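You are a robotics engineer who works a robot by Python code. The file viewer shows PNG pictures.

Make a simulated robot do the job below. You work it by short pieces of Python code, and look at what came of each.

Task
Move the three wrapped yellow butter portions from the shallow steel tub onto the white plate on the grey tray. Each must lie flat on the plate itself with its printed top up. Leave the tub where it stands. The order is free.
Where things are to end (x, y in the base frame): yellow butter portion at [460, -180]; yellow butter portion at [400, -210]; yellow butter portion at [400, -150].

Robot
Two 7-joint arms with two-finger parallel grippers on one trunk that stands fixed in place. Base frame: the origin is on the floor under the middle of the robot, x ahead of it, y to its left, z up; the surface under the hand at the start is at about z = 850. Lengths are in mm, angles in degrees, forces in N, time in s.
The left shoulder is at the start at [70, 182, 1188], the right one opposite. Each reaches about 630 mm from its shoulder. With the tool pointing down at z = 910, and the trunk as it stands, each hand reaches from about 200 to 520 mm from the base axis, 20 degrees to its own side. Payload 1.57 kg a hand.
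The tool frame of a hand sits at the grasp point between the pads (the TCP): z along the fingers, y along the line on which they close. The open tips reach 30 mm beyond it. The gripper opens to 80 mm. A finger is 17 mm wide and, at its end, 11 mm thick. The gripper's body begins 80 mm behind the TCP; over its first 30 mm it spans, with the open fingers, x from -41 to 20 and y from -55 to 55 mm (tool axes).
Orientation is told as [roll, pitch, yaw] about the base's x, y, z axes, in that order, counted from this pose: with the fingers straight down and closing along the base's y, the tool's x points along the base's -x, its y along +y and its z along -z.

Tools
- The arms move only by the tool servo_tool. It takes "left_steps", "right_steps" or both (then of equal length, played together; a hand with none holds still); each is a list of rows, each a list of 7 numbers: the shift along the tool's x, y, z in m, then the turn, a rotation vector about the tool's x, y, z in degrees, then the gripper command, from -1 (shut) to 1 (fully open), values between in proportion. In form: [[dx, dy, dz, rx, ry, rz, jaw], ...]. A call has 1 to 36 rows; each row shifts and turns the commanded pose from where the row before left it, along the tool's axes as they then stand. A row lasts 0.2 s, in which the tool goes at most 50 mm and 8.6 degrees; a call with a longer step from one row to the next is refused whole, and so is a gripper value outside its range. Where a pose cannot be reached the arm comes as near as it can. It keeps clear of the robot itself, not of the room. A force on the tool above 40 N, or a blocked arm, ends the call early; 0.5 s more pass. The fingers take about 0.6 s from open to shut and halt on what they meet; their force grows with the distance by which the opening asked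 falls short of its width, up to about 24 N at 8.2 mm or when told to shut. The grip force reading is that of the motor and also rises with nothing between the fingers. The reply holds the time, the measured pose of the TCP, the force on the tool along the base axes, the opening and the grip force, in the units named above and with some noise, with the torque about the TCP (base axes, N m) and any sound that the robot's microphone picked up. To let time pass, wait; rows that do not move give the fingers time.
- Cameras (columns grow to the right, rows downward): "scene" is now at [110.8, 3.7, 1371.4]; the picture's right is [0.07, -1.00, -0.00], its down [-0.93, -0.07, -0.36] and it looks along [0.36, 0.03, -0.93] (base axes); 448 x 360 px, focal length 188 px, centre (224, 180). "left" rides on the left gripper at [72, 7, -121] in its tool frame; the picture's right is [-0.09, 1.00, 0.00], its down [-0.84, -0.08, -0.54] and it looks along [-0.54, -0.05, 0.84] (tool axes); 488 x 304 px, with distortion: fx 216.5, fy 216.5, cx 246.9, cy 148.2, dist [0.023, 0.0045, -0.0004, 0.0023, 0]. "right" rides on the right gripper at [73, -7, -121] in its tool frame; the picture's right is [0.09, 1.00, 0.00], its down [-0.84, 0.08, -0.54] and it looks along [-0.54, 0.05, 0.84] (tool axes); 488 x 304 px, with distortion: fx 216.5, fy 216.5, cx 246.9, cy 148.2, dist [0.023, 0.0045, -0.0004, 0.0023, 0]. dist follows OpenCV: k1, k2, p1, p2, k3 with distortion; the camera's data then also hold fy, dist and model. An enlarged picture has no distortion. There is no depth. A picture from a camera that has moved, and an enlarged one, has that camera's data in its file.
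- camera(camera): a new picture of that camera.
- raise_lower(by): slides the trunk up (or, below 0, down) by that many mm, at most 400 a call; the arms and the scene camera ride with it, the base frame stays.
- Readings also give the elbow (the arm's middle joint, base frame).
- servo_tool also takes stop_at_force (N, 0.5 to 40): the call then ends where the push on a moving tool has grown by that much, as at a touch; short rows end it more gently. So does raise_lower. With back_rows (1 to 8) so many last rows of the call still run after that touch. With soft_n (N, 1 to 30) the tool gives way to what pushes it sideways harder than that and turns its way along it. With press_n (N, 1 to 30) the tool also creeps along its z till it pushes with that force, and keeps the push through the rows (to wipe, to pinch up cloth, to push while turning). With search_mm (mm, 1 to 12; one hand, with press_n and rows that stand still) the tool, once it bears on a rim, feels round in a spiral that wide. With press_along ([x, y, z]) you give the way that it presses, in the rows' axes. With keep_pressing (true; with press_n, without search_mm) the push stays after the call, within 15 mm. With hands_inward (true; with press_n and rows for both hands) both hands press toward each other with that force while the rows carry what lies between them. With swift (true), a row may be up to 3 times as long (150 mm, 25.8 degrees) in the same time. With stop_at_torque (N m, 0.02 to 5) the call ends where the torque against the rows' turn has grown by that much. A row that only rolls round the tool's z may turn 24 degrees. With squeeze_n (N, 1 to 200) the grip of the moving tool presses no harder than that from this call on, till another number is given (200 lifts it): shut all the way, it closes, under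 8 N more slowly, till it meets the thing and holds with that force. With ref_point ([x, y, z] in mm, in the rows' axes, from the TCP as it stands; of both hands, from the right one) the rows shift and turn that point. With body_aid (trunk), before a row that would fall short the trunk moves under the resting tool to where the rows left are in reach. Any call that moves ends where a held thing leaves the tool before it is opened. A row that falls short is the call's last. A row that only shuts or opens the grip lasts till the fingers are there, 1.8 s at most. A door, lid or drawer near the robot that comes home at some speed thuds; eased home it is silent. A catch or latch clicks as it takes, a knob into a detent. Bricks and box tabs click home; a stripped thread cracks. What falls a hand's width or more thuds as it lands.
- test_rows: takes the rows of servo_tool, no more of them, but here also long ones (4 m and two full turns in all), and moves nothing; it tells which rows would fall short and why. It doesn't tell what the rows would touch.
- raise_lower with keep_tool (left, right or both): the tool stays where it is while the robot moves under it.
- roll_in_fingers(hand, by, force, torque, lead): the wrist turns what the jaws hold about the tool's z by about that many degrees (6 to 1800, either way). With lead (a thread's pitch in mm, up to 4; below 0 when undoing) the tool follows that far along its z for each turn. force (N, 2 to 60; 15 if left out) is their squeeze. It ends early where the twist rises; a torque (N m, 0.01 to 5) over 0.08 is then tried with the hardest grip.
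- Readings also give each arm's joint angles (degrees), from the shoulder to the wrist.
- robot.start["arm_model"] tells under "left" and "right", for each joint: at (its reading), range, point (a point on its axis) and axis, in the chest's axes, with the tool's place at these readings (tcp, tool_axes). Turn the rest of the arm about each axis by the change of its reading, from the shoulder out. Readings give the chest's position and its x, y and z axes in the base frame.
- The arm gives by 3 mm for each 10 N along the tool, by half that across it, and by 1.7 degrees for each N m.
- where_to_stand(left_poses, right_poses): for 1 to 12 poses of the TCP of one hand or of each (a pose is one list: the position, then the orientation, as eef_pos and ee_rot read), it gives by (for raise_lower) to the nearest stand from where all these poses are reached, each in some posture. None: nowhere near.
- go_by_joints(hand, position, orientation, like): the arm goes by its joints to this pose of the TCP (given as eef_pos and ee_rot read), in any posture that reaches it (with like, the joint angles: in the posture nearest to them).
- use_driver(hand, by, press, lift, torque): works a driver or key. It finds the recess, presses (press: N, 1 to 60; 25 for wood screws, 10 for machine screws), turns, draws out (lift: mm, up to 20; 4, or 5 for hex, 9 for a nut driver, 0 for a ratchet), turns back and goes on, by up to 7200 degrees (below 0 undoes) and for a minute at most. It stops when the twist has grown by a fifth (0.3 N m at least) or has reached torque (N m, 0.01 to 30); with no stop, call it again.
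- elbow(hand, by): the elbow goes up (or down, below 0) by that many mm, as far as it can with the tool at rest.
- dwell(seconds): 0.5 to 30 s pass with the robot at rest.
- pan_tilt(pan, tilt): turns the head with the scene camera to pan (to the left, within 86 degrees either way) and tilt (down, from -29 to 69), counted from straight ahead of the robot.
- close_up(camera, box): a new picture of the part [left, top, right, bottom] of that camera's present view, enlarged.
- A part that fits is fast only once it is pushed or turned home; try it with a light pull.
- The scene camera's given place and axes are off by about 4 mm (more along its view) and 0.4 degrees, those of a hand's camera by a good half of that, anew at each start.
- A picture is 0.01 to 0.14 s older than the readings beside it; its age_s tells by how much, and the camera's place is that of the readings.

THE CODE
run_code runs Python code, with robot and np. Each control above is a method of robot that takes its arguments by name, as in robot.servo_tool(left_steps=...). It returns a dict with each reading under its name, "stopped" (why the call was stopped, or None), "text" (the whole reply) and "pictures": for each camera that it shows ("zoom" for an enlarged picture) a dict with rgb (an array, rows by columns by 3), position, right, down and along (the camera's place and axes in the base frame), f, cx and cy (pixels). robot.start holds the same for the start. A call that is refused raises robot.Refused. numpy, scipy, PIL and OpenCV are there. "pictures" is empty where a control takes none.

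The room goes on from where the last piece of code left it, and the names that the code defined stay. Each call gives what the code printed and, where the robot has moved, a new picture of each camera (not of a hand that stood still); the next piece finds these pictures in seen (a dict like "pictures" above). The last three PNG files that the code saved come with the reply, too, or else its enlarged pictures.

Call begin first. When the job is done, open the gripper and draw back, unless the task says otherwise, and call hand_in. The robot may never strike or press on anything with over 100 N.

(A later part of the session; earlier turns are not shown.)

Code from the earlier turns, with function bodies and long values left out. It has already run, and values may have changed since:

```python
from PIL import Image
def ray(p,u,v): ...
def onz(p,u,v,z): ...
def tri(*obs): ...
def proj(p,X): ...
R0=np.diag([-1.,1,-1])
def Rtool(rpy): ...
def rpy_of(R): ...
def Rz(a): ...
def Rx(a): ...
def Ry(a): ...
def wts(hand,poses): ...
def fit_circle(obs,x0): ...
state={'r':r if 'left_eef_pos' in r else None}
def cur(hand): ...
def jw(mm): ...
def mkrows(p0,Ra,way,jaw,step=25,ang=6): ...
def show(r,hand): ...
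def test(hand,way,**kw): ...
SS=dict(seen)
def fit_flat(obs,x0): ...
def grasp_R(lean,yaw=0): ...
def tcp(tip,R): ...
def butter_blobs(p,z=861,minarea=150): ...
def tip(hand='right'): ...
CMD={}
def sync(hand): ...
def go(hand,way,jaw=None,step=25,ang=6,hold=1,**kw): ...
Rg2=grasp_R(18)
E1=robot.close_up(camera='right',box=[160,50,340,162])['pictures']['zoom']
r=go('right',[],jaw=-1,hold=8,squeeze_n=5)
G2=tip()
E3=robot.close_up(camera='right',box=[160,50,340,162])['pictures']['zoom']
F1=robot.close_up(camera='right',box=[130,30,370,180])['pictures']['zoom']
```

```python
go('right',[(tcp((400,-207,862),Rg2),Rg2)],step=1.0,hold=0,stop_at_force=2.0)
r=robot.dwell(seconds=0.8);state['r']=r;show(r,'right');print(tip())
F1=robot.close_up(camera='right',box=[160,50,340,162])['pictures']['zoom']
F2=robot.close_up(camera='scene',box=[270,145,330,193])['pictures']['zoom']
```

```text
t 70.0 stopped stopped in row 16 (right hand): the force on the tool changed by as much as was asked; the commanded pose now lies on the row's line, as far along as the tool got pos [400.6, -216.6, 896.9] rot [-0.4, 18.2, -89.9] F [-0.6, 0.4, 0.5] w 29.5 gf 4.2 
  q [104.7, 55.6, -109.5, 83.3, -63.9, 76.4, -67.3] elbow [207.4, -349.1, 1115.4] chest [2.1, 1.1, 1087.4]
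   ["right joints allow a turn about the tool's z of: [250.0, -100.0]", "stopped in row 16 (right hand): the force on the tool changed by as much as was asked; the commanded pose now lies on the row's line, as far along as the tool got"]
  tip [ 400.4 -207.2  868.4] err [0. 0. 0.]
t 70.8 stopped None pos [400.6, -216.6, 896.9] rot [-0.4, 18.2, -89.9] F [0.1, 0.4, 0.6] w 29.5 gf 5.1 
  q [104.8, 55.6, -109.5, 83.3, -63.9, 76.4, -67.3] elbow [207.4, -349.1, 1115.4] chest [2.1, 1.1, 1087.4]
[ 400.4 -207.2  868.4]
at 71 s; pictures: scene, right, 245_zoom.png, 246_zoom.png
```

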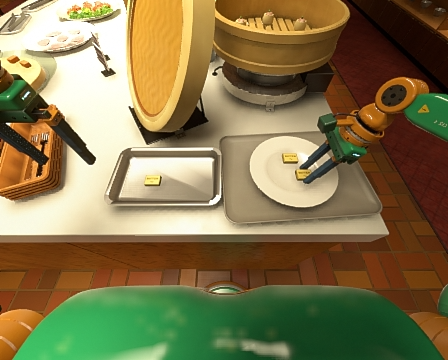

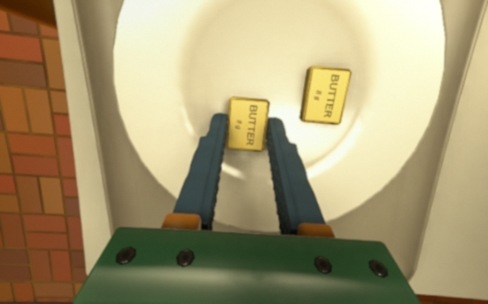

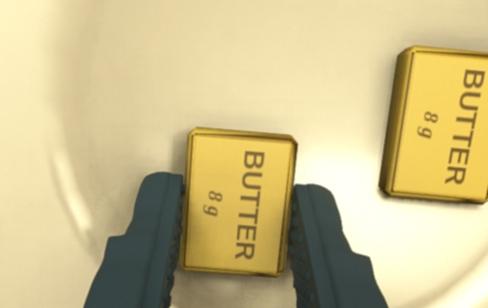

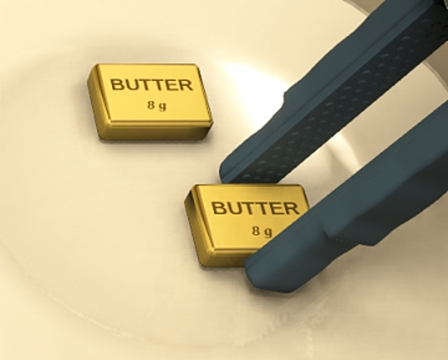

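```python
go('right',[],jaw=jw(40),hold=4)
p,R=CMD['right']
go('right',[(p+[0,-3,15],R),(tcp((400,-205,920),Rg2),Rg2)],step=8,hold=2)
F3=robot.close_up(camera='right',box=[160,20,360,145])['pictures']['zoom']
F4=robot.close_up(camera='scene',box=[265,140,325,188])['pictures']['zoom']
print(butter_blobs(F3,874),butter_blobs(F4,874))
for lean in (28,30,32,35):
    Rg3=grasp_R(lean)
    print(lean,end=' ')
    test('right',[(tcp((390,60,935),Rg3),Rg3),(tcp((390,165,910),Rg3),Rg3),(tcp((390,190,875),Rg3),Rg3),(tcp((390,190,858),Rg3),Rg3),(tcp((390,170,915),Rg3),Rg3),(tcp((400,-150,915),Rg3),Rg3),(tcp((400,-150,868),Rg3),Rg3)],step=40)
```

```text
t 72.0 stopped None pos [400.5, -216.5, 896.8] rot [0.2, 18.2, -89.8] F [0.1, 0.0, -0.5] w 39.7 gf 0.0 
  q [104.8, 56.0, -109.5, 84.1, -64.3, 75.9, -67.0] elbow [204.8, -350.0, 1117.1] chest [2.2, 1.1, 1087.4]
   ["right joints allow a turn about the tool's z of: [250.0, -100.0]"]
  tip [ 400.6 -207.1  868.3] err [-0.1  0.1 -0.1]
t 73.8 stopped None pos [398.8, -213.4, 949.0] rot [0.3, 18.1, -90.3] F [0.5, 0.3, -0.3] w 39.7 gf 0.0 
  q [111.4, 55.1, -106.2, 82.8, -62.1, 84.6, -63.8] elbow [206.1, -350.7, 1132.4] chest [2.2, 1.1, 1087.4]
   ["right joints allow a turn about the tool's z of: [250.0, -110.0]"]
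  tip [ 399.  -204.1  920.5] err [-1.2  0.9  0.5]
[array([ 400.2, -208.9,   29.5,   38.8,    0.9]), array([ 4.552e+02, -1.835e+02,  2.930e+01,  3.890e+01,  4.000e-01])] [array([ 394.9, -209. ,   41.1,   29.8,   90. ]), array([ 450.7, -182.7,   29.8,   42.5,    0.7])]
28 26 every row is in reach
30 26 every row is in reach
32 26 every row is in reach
35 26 every row is in reach
at 74 s; pictures: scene, right, 252_zoom.png, 253_zoom.png
```

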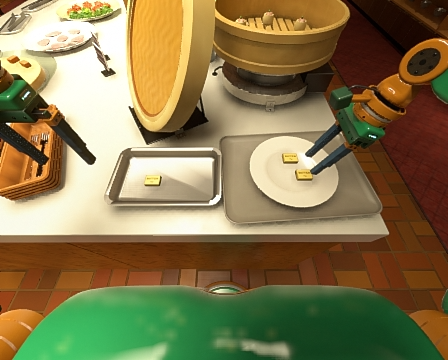

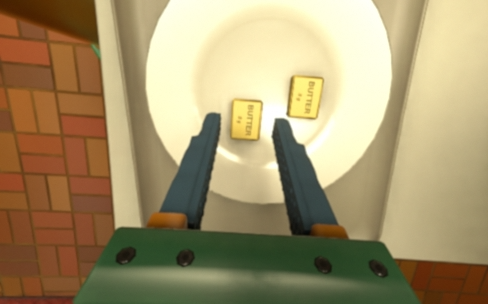

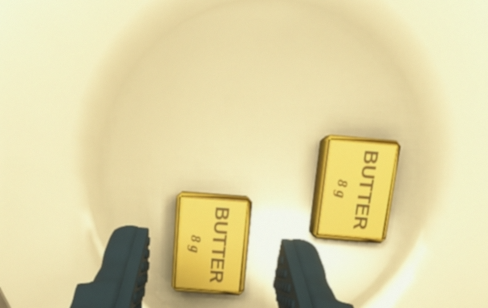

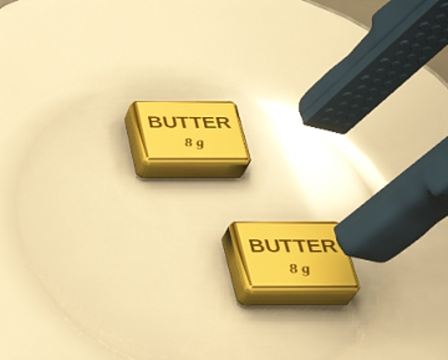

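```python
Rg3=grasp_R(30)
go('right',[(tcp((395,-60,940),Rg3),Rg3),(tcp((390,100,930),Rg3),Rg3),(tcp((390,175,900),Rg3),Rg3)],jaw=jw(46),step=22,hold=2)
H1=robot.close_up(camera='right',box=[160,30,340,142])['pictures']['zoom']
H2=robot.close_up(camera='left',box=[90,70,230,170])['pictures']['zoom']
print(butter_blobs(H1,864),butter_blobs(H2,864))
```

```text
t 78.9 stopped None pos [391.2, 158.7, 925.4] rot [0.3, 30.0, -90.3] F [-0.3, 0.9, 0.0] w 45.6 gf 0.0 
  q [101.0, -11.1, -102.1, 54.0, -58.1, 58.4, -31.3] elbow [280.2, -118.8, 1122.0] chest [3.8, 2.2, 1084.1]
   ["right joints allow a turn about the tool's z of: [220.0, -140.0]"]
  tip [391.4 173.7 899.4] err [ 1.2 -1.3 -0.6]
[array([389.8, 186.7,  38.2,  28.9,  89.7])] [array([389.7, 190.9,  28.9,  39.6,   0. ])]
at 79 s; pictures: scene, right, 261_zoom.png, 262_zoom.png
```

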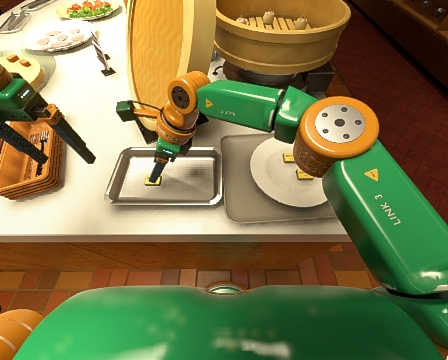

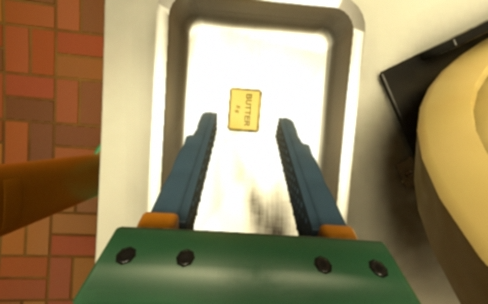

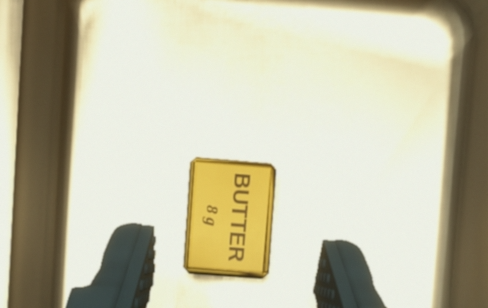

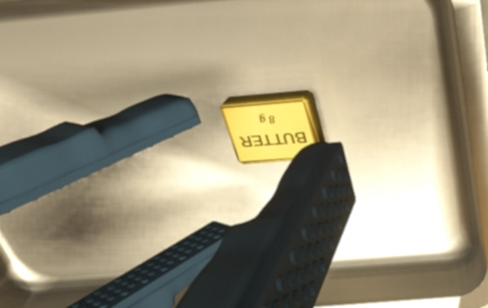

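```python
go('right',[(tcp((390,190,873),Rg3),Rg3)],step=8,hold=2)
H1=robot.close_up(camera='right',box=[160,50,340,162])['pictures']['zoom']
b=butter_blobs(H1,864);print(b)
assert len(b)>=1 and abs(b[0][0]-390)<2.5 and abs(b[0][1]-188)<4
go('right',[(tcp((390,190,859),Rg3),Rg3)],step=2,hold=2,stop_at_force=3.0)
H1=robot.close_up(camera='right',box=[160,50,340,162])['pictures']['zoom']
H2=robot.close_up(camera='left',box=[110,80,210,160])['pictures']['zoom']
print(butter_blobs(H1,864))
```

```text
t 80.2 stopped None pos [391.6, 175.9, 898.8] rot [0.3, 30.0, -90.2] F [-0.4, 1.2, -1.0] w 45.6 gf 0.1 
  q [95.9, -16.8, -103.6, 46.5, -59.4, 56.8, -33.8] elbow [270.9, -99.1, 1098.9] chest [3.8, 2.4, 1084.1]
   ["right joints allow a turn about the tool's z of: [220.0, -140.0]"]
  tip [391.8 190.9 872.8] err [ 1.6  0.9 -0.2]
[array([389.7, 187. ,  28.4,  38.5,   0.7])]
t 82.2 stopped None pos [393.3, 174.5, 884.6] rot [0.4, 30.0, -90.2] F [0.4, 0.0, 0.6] w 45.6 gf 0.0 
  q [93.6, -17.1, -104.4, 45.3, -60.0, 55.6, -35.0] elbow [270.8, -94.6, 1093.0] chest [3.7, 2.2, 1084.1]
   ["right joints allow a turn about the tool's z of: [220.0, -140.0]"]
  tip [393.6 189.5 858.6] err [ 3.3 -0.5 -0.4]
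[array([390.4, 185.8,  28.3,  38.5,   1.4])]
at 82 s; pictures: scene, right, 266_zoom.png, 269_zoom.png, 270_zoom.png
```

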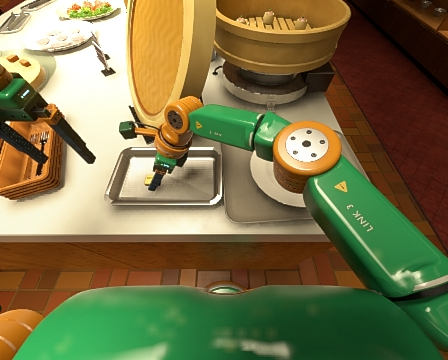

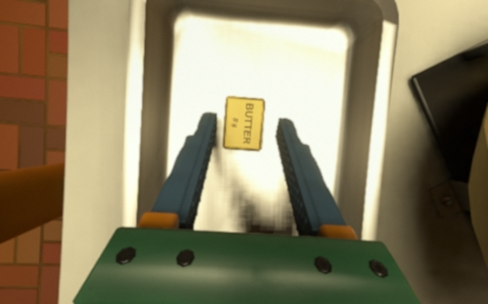

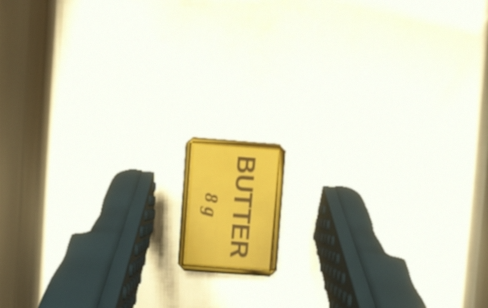

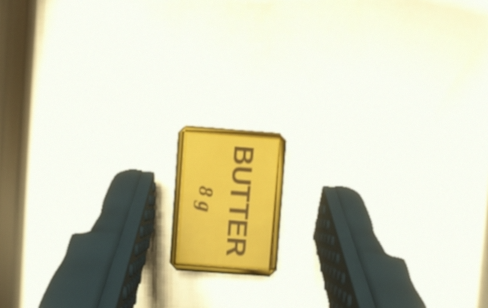

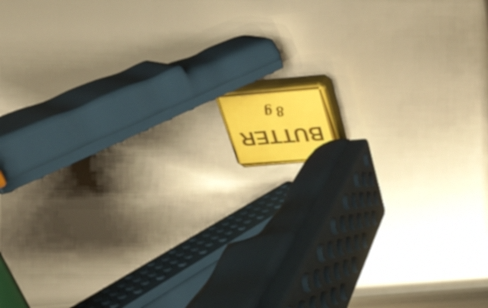

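```python
go('right',[(tcp((388,190,859.8),Rg3),Rg3)],step=2,hold=2)
r=go('right',[],jaw=-1,hold=8,squeeze_n=5)
G3=tip();print('grasp tip',G3)
assert 25<r['right_grip_width']<32
go('right',[(tcp((389,188,873),Rg3),Rg3),(tcp((390,165,912),Rg3),Rg3)],step=7,hold=1)
H3=robot.close_up(camera='right',box=[160,50,340,162])['pictures']['zoom']
H4=robot.close_up(camera='left',box=[60,70,200,170])['pictures']['zoom']
print(butter_blobs(H3,tip()[2]+864-G3[2]),tip())
```

```text
t 83.1 stopped None pos [390.5, 175.0, 884.9] rot [0.3, 29.9, -90.2] F [0.2, -0.1, -0.7] w 45.6 gf 0.2 
  q [94.1, -16.5, -104.6, 47.2, -60.3, 55.0, -33.7] elbow [274.4, -99.2, 1091.5] chest [3.8, 2.4, 1084.1]
   ["right joints allow a turn about the tool's z of: [220.0, -140.0]"]
  tip [390.7 190.  858.9] err [ 2.5  0.  -0.9]
t 86.1 stopped None pos [390.5, 174.7, 885.1] rot [0.3, 29.7, -90.3] F [0.3, 0.2, 1.8] w 29.8 gf 4.7 
  q [94.1, -16.7, -104.6, 46.9, -60.3, 55.3, -33.8] elbow [270.6, -97.5, 1092.7] chest [3.4, 2.4, 1084.1]
   ["right joints allow a turn about the tool's z of: [220.0, -140.0]"]
  tip [390.7 189.6 859. ] err [ 2.5 -0.3 -0.7]
grasp tip [390.7 189.6 859. ]
t 88.3 stopped None pos [391.6, 147.7, 937.7] rot [0.4, 29.7, -90.2] F [-0.1, 0.6, 0.3] w 29.8 gf 4.7 
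  q [102.9, -8.1, -101.0, 57.8, -58.4, 59.5, -29.9] elbow [279.8, -129.6, 1127.8] chest [3.8, 2.0, 1084.1]
   ["right joints allow a turn about the tool's z of: [230.0, -140.0]"]
  tip [391.9 162.6 911.6] err [ 1.6 -2.3 -0.3]
[array([391.1, 161.5,  28.5,  38.7,   4.1])] [391.9 162.6 911.6]
at 88 s; pictures: scene, right, 278_zoom.png, 279_zoom.png
```

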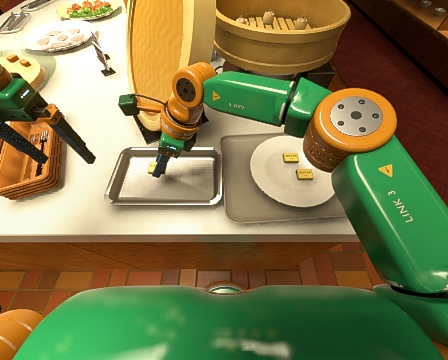

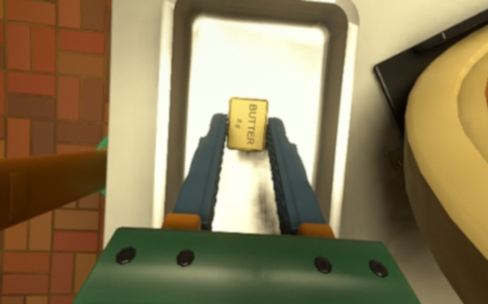

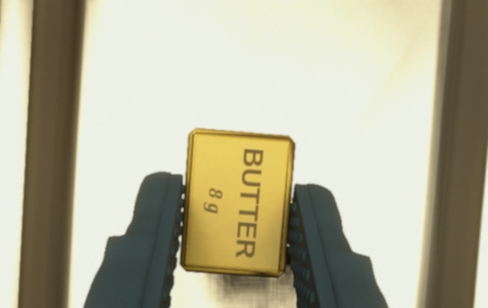

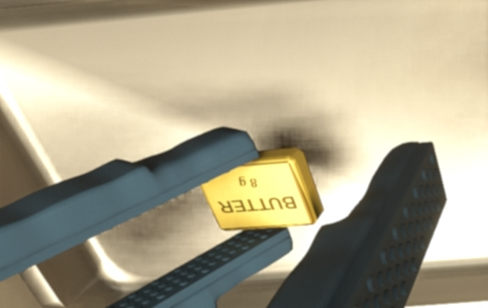

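```python
go('right',[(tcp((392,80,920),Rg3),Rg3),(tcp((399,-130,920),Rg3),Rg3),(tcp((399,-148,903),Rg3),Rg3),(tcp((399,-148,884),Rg3),Rg3)],step=16,hold=2)
I1=robot.close_up(camera='right',box=[205,90,295,160])['pictures']['zoom']
I2=robot.close_up(camera='scene',box=[250,140,325,200])['pictures']['zoom']
print(butter_blobs(I1,tip()[2]+864-G3[2]),tip())
```

```text
t 94.2 stopped None pos [397.2, -162.9, 909.7] rot [0.3, 29.9, -90.1] F [-0.1, 0.2, -0.6] w 29.8 gf 4.6 
  q [100.3, 56.1, -103.3, 87.3, -57.3, 71.0, -65.0] elbow [210.6, -349.0, 1104.4] chest [3.8, 1.4, 1085.2]
   ["right joints allow a turn about the tool's z of: [250.0, -110.0]"]
  tip [ 397.4 -147.9  883.7] err [-1.8  0.1 -0.3]
[array([ 440.5, -169.1,    6.5,   11.9,    5.1]), array([ 398.8, -151.4,   29. ,   38.1,    0. ])] [ 397.4 -147.9  883.7]
at 94 s; pictures: scene, right, 283_zoom.png, 284_zoom.png
```

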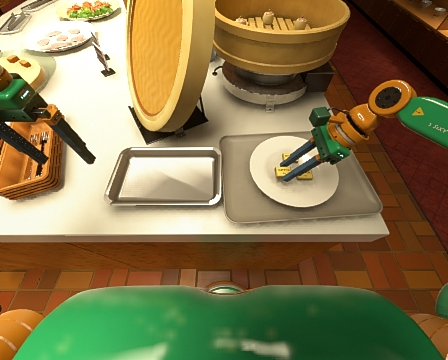

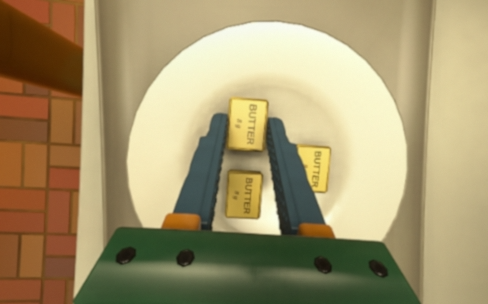

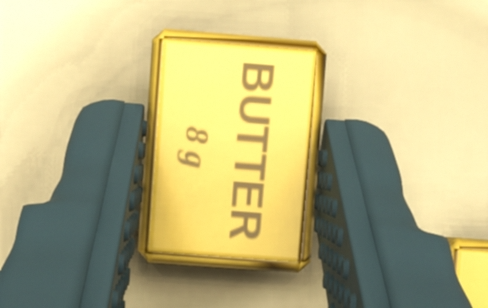

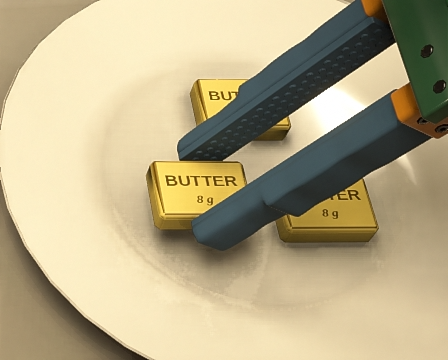

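```python
go('right',[(tcp((400,-147.5,862),Rg3),Rg3)],step=1.0,hold=0,stop_at_force=2.0)
r=robot.dwell(seconds=0.8);state['r']=r;show(r,'right');print(tip())
I1=robot.close_up(camera='right',box=[160,70,360,230])['pictures']['zoom']
I2=robot.close_up(camera='scene',box=[255,145,320,197])['pictures']['zoom']
print(butter_blobs(I1,874))
```

```text
t 98.2 stopped stopped in row 17 (right hand): the force on the tool changed by as much as was asked; the commanded pose now lies on the row's line, as far along as the tool got pos [398.1, -164.3, 894.1] rot [0.3, 29.9, -90.1] F [-0.1, -0.4, 0.9] w 29.8 gf 4.4 
  q [98.0, 56.0, -103.6, 87.0, -57.9, 69.1, -66.3] elbow [209.1, -353.7, 1101.5] chest [3.6, 1.4, 1085.2]
   ["right joints allow a turn about the tool's z of: [250.0, -110.0]", "stopped in row 17 (right hand): the force on the tool changed by as much as was asked; the commanded pose now lies on the row's line, as far along as the tool got"]
  tip [ 398.3 -149.3  868.1] err [0. 0. 0.]
t 99.0 stopped None pos [398.2, -164.3, 894.1] rot [0.3, 29.9, -90.1] F [0.2, 0.0, 0.5] w 29.8 gf 4.9 
  q [98.0, 56.0, -103.6, 87.0, -57.9, 69.1, -66.3] elbow [209.1, -353.7, 1101.5] chest [3.6, 1.4, 1085.2]
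[ 398.4 -149.3  868.1]
[array([ 4.003e+02, -2.091e+02,  2.780e+01,  3.730e+01,  1.000e-01]), array([ 454.7, -183.4,   28.9,   39.4,    0.7]), array([ 397.8, -152. ,   29. ,   39. ,    2.6])]
at 99 s; pictures: scene, right, 289_zoom.png, 290_zoom.png
```

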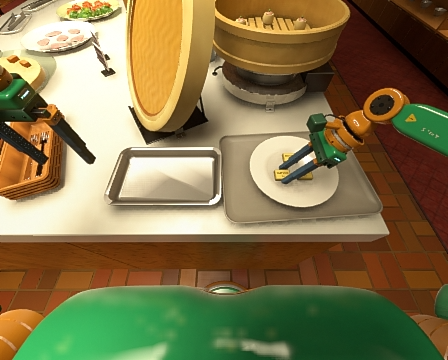

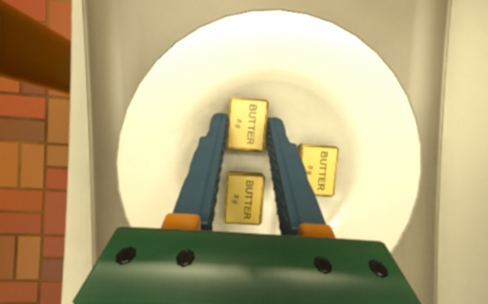

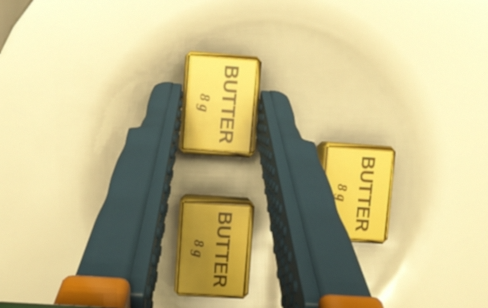

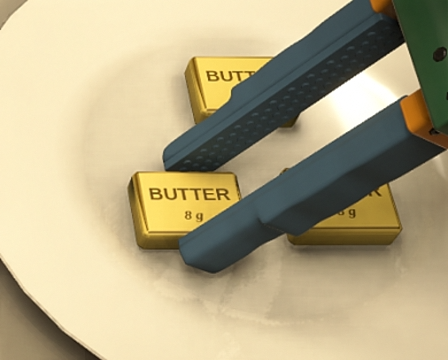

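```python
go('right',[],jaw=jw(40),hold=4)
p,R=CMD['right']
go('right',[(p+[0,-2,16],R),(tcp((400,-160,925),Rg3),Rg3)],step=8,hold=1)
J0=robot.close_up(camera='right',box=[180,70,340,200])['pictures']['zoom']
print(butter_blobs(J0,874))
Rv=grasp_R(20)
go('right',[(tcp((415,-235,935),Rv),Rv)],jaw=1.0,step=15,hold=2)
J1=robot.close_up(camera='right',box=[175,10,335,130])['pictures']['zoom']
J2=robot.close_up(camera='scene',box=[260,140,325,192])['pictures']['zoom']
print(butter_blobs(J1,874),butter_blobs(J2,874))
```

```text
t 100.1 stopped None pos [398.3, -164.1, 893.9] rot [0.2, 29.9, -90.2] F [0.3, -0.5, 0.5] w 39.7 gf 0.0 
  q [98.0, 55.9, -103.6, 86.9, -57.9, 69.1, -66.3] elbow [209.1, -353.7, 1101.5] chest [3.8, 1.4, 1085.2]
   ["right joints allow a turn about the tool's z of: [250.0, -110.0]"]
  tip [ 398.5 -149.1  867.9] err [ 0.2  0.2 -0.2]
t 102.5 stopped None pos [399.8, -174.1, 952.5] rot [0.4, 30.0, -89.7] F [0.1, -0.1, -0.1] w 39.7 gf 0.1 
  q [105.1, 55.8, -99.7, 82.9, -55.1, 80.3, -65.0] elbow [206.2, -349.0, 1118.0] chest [3.8, 1.3, 1085.2]
   ["right joints allow a turn about the tool's z of: [250.0, -110.0]"]
  tip [ 399.9 -159.1  926.5] err [-0.2  0.9  1.5]
[array([ 400.2, -208.7,   28.9,   38.2,    0.5]), array([ 464.8, -171. ,   15.2,   29.8,   43.4]), array([ 3.982e+02, -1.516e+02,  3.000e+01,  3.920e+01,  1.000e-01])]
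t 103.9 stopped None pos [415.9, -245.7, 964.3] rot [-0.1, 20.2, -90.0] F [-0.6, -0.4, -0.6] w 79.7 gf 0.1 
  q [108.6, 52.4, -100.5, 65.8, -61.7, 93.7, -75.0] elbow [213.7, -343.2, 1128.6] chest [3.9, 1.2, 1085.2]
   ["right joints allow a turn about the tool's z of: [260.0, -100.0]"]
  tip [ 415.8 -235.3  936.1] err [ 0.9 -0.4  1.1]
[array([ 399.5, -209.5,   37.8,   29.5,   89.8]), array([ 4.547e+02, -1.839e+02,  2.840e+01,  3.840e+01,  1.000e-01]), array([ 397.8, -155. ,   28.5,   33.9,    0.5])] [array([ 393.6, -152.2,   29.9,   40.5,    0.5]), array([ 395. , -209.6,   40.6,   29.6,   89.9]), array([ 450.9, -182.9,   30.1,   41.9,    1.5])]
at 104 s; pictures: scene, right, 296_zoom.png, 299_zoom.png, 300_zoom.png
```

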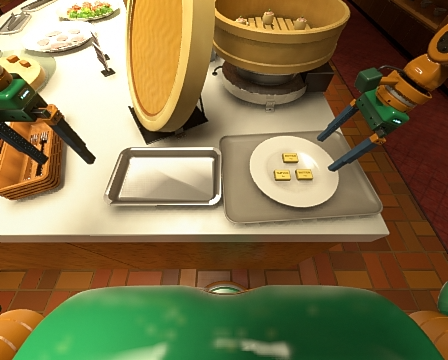

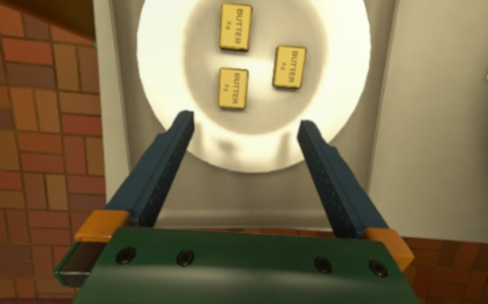

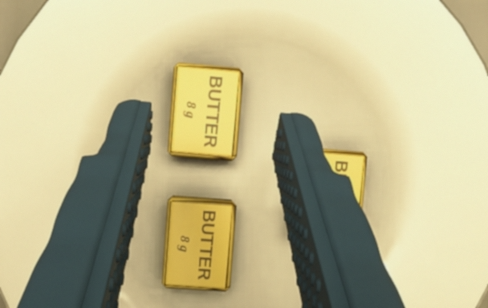

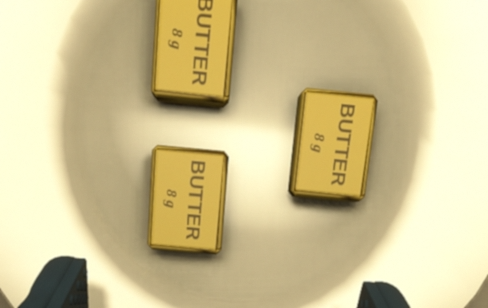

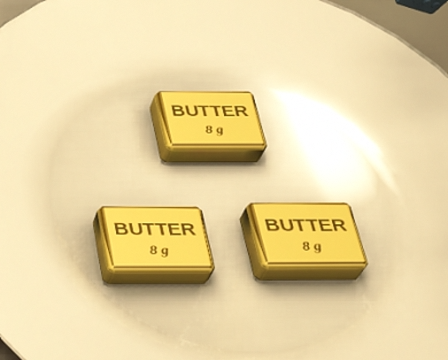

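```python
Rv=grasp_R(0,45)
go('right',[((405,-240,1000),grasp_R(10,10)),((390,-230,1035),Rv),((390,-230,1035),R0)],step=20,hold=2)
N=robot.camera(camera='scene')['pictures']['scene']
a=SS['scene']['rgb'];b=N['rgb']
d=np.abs(a.astype(int)-b.astype(int)).clip(0,85).astype(np.uint8)*3
Image.fromarray(np.hstack([a[:260],b[:260],d[:260]])).resize((2016,390),Image.LANCZOS).save('cmp.png')
r=robot.raise_lower(by=100);state['r']=r;show(r,'right');show(r,'left')
r=robot.dwell(seconds=2)
K1=robot.close_up(camera='right',box=[185,10,335,110])['pictures']['zoom']
K2=robot.close_up(camera='scene',box=[110,130,380,260])['pictures']['zoom']
print(butter_blobs(K1,874))
Image.fromarray(K1['rgb']).save('k1.png');Image.fromarray(K2['rgb']).resize((K2['rgb'].shape[1]*2,K2['rgb'].shape[0]*2),Image.LANCZOS).save('k2.png')
```

```text
t 108.0 stopped None pos [389.9, -229.5, 1036.2] rot [0.1, -0.1, 0.1] F [1.0, 0.4, 0.7] w 79.7 gf 0.1 
  q [122.4, 43.8, -99.0, 76.0, -70.4, 108.4, -146.5] elbow [218.1, -316.6, 1178.8] chest [3.2, 0.9, 1085.9]
   ["right joints allow a turn about the tool's z of: [330.0, -20.0]"]
  tip [ 390.  -229.4 1006.2] err [-0.1  0.5  1.2]
t 109.8 stopped None pos [391.0, -229.2, 1134.7] rot [0.1, 0.0, 0.0] F [-0.3, -0.5, 1.4] w 79.7 gf 0.0 
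  q [123.2, 43.9, -100.3, 76.2, -69.7, 107.9, -146.5] elbow [214.9, -319.9, 1278.9] chest [2.1, 1.3, 1187.1]
t 109.8 stopped None pos [349.7, 300.6, 1123.1] rot [0.1, -0.1, 0.0] F [-0.2, 0.7, -0.1] w 80.0 gf 0.0 
  q [117.6, 62.2, -89.0, 87.2, 102.2, -115.6, 27.9] elbow [177.6, 364.3, 1242.7] chest [2.1, 1.3, 1187.1]
[array([ 459.8, -180.7,   30.4,   39. ,    1. ]), array([ 402.3, -149.4,   29.6,   39.2,    0.7]), array([ 404.2, -206.5,   29.2,   39. ,    0.7])]
at 112 s; pictures: scene, right, left, k1.png, k2.png
```

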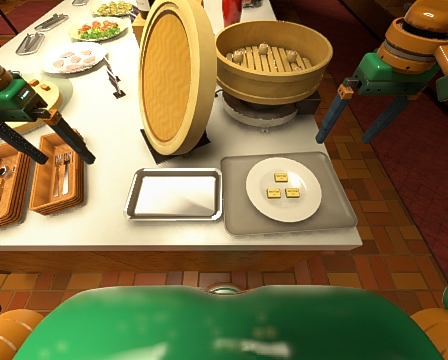

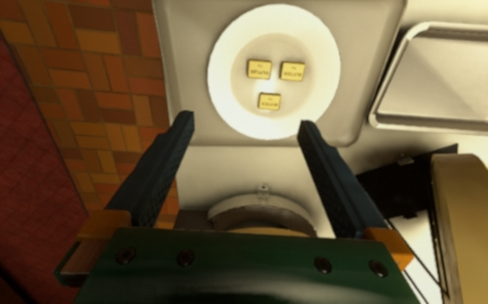

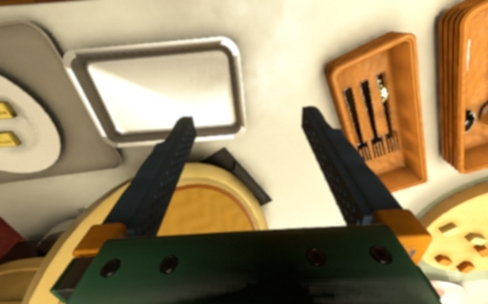

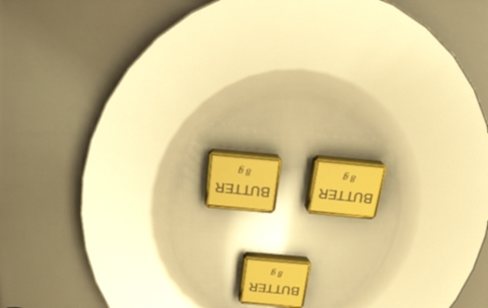

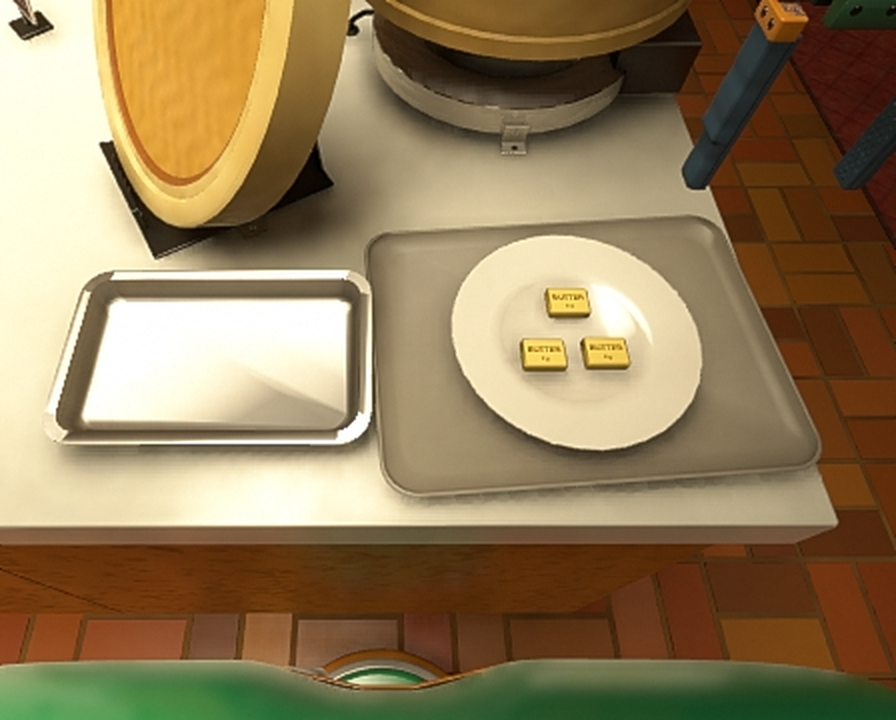

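View /workdir/runs/start0/cmp.png

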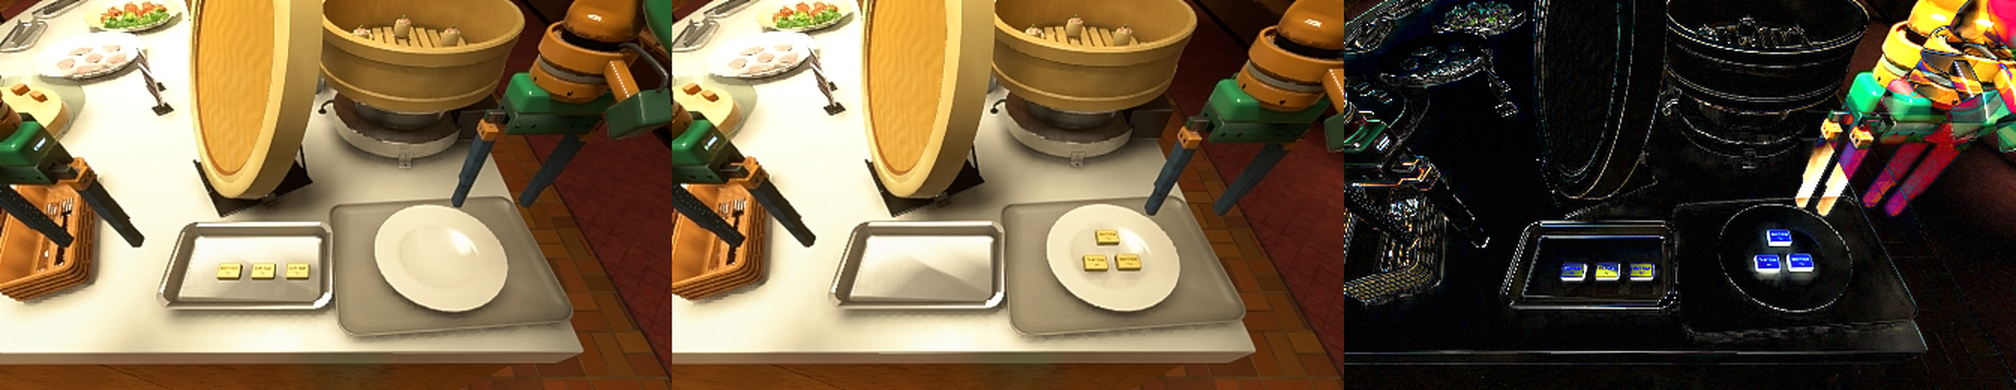

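Request:
hand_in()

```text
Handed in.
```

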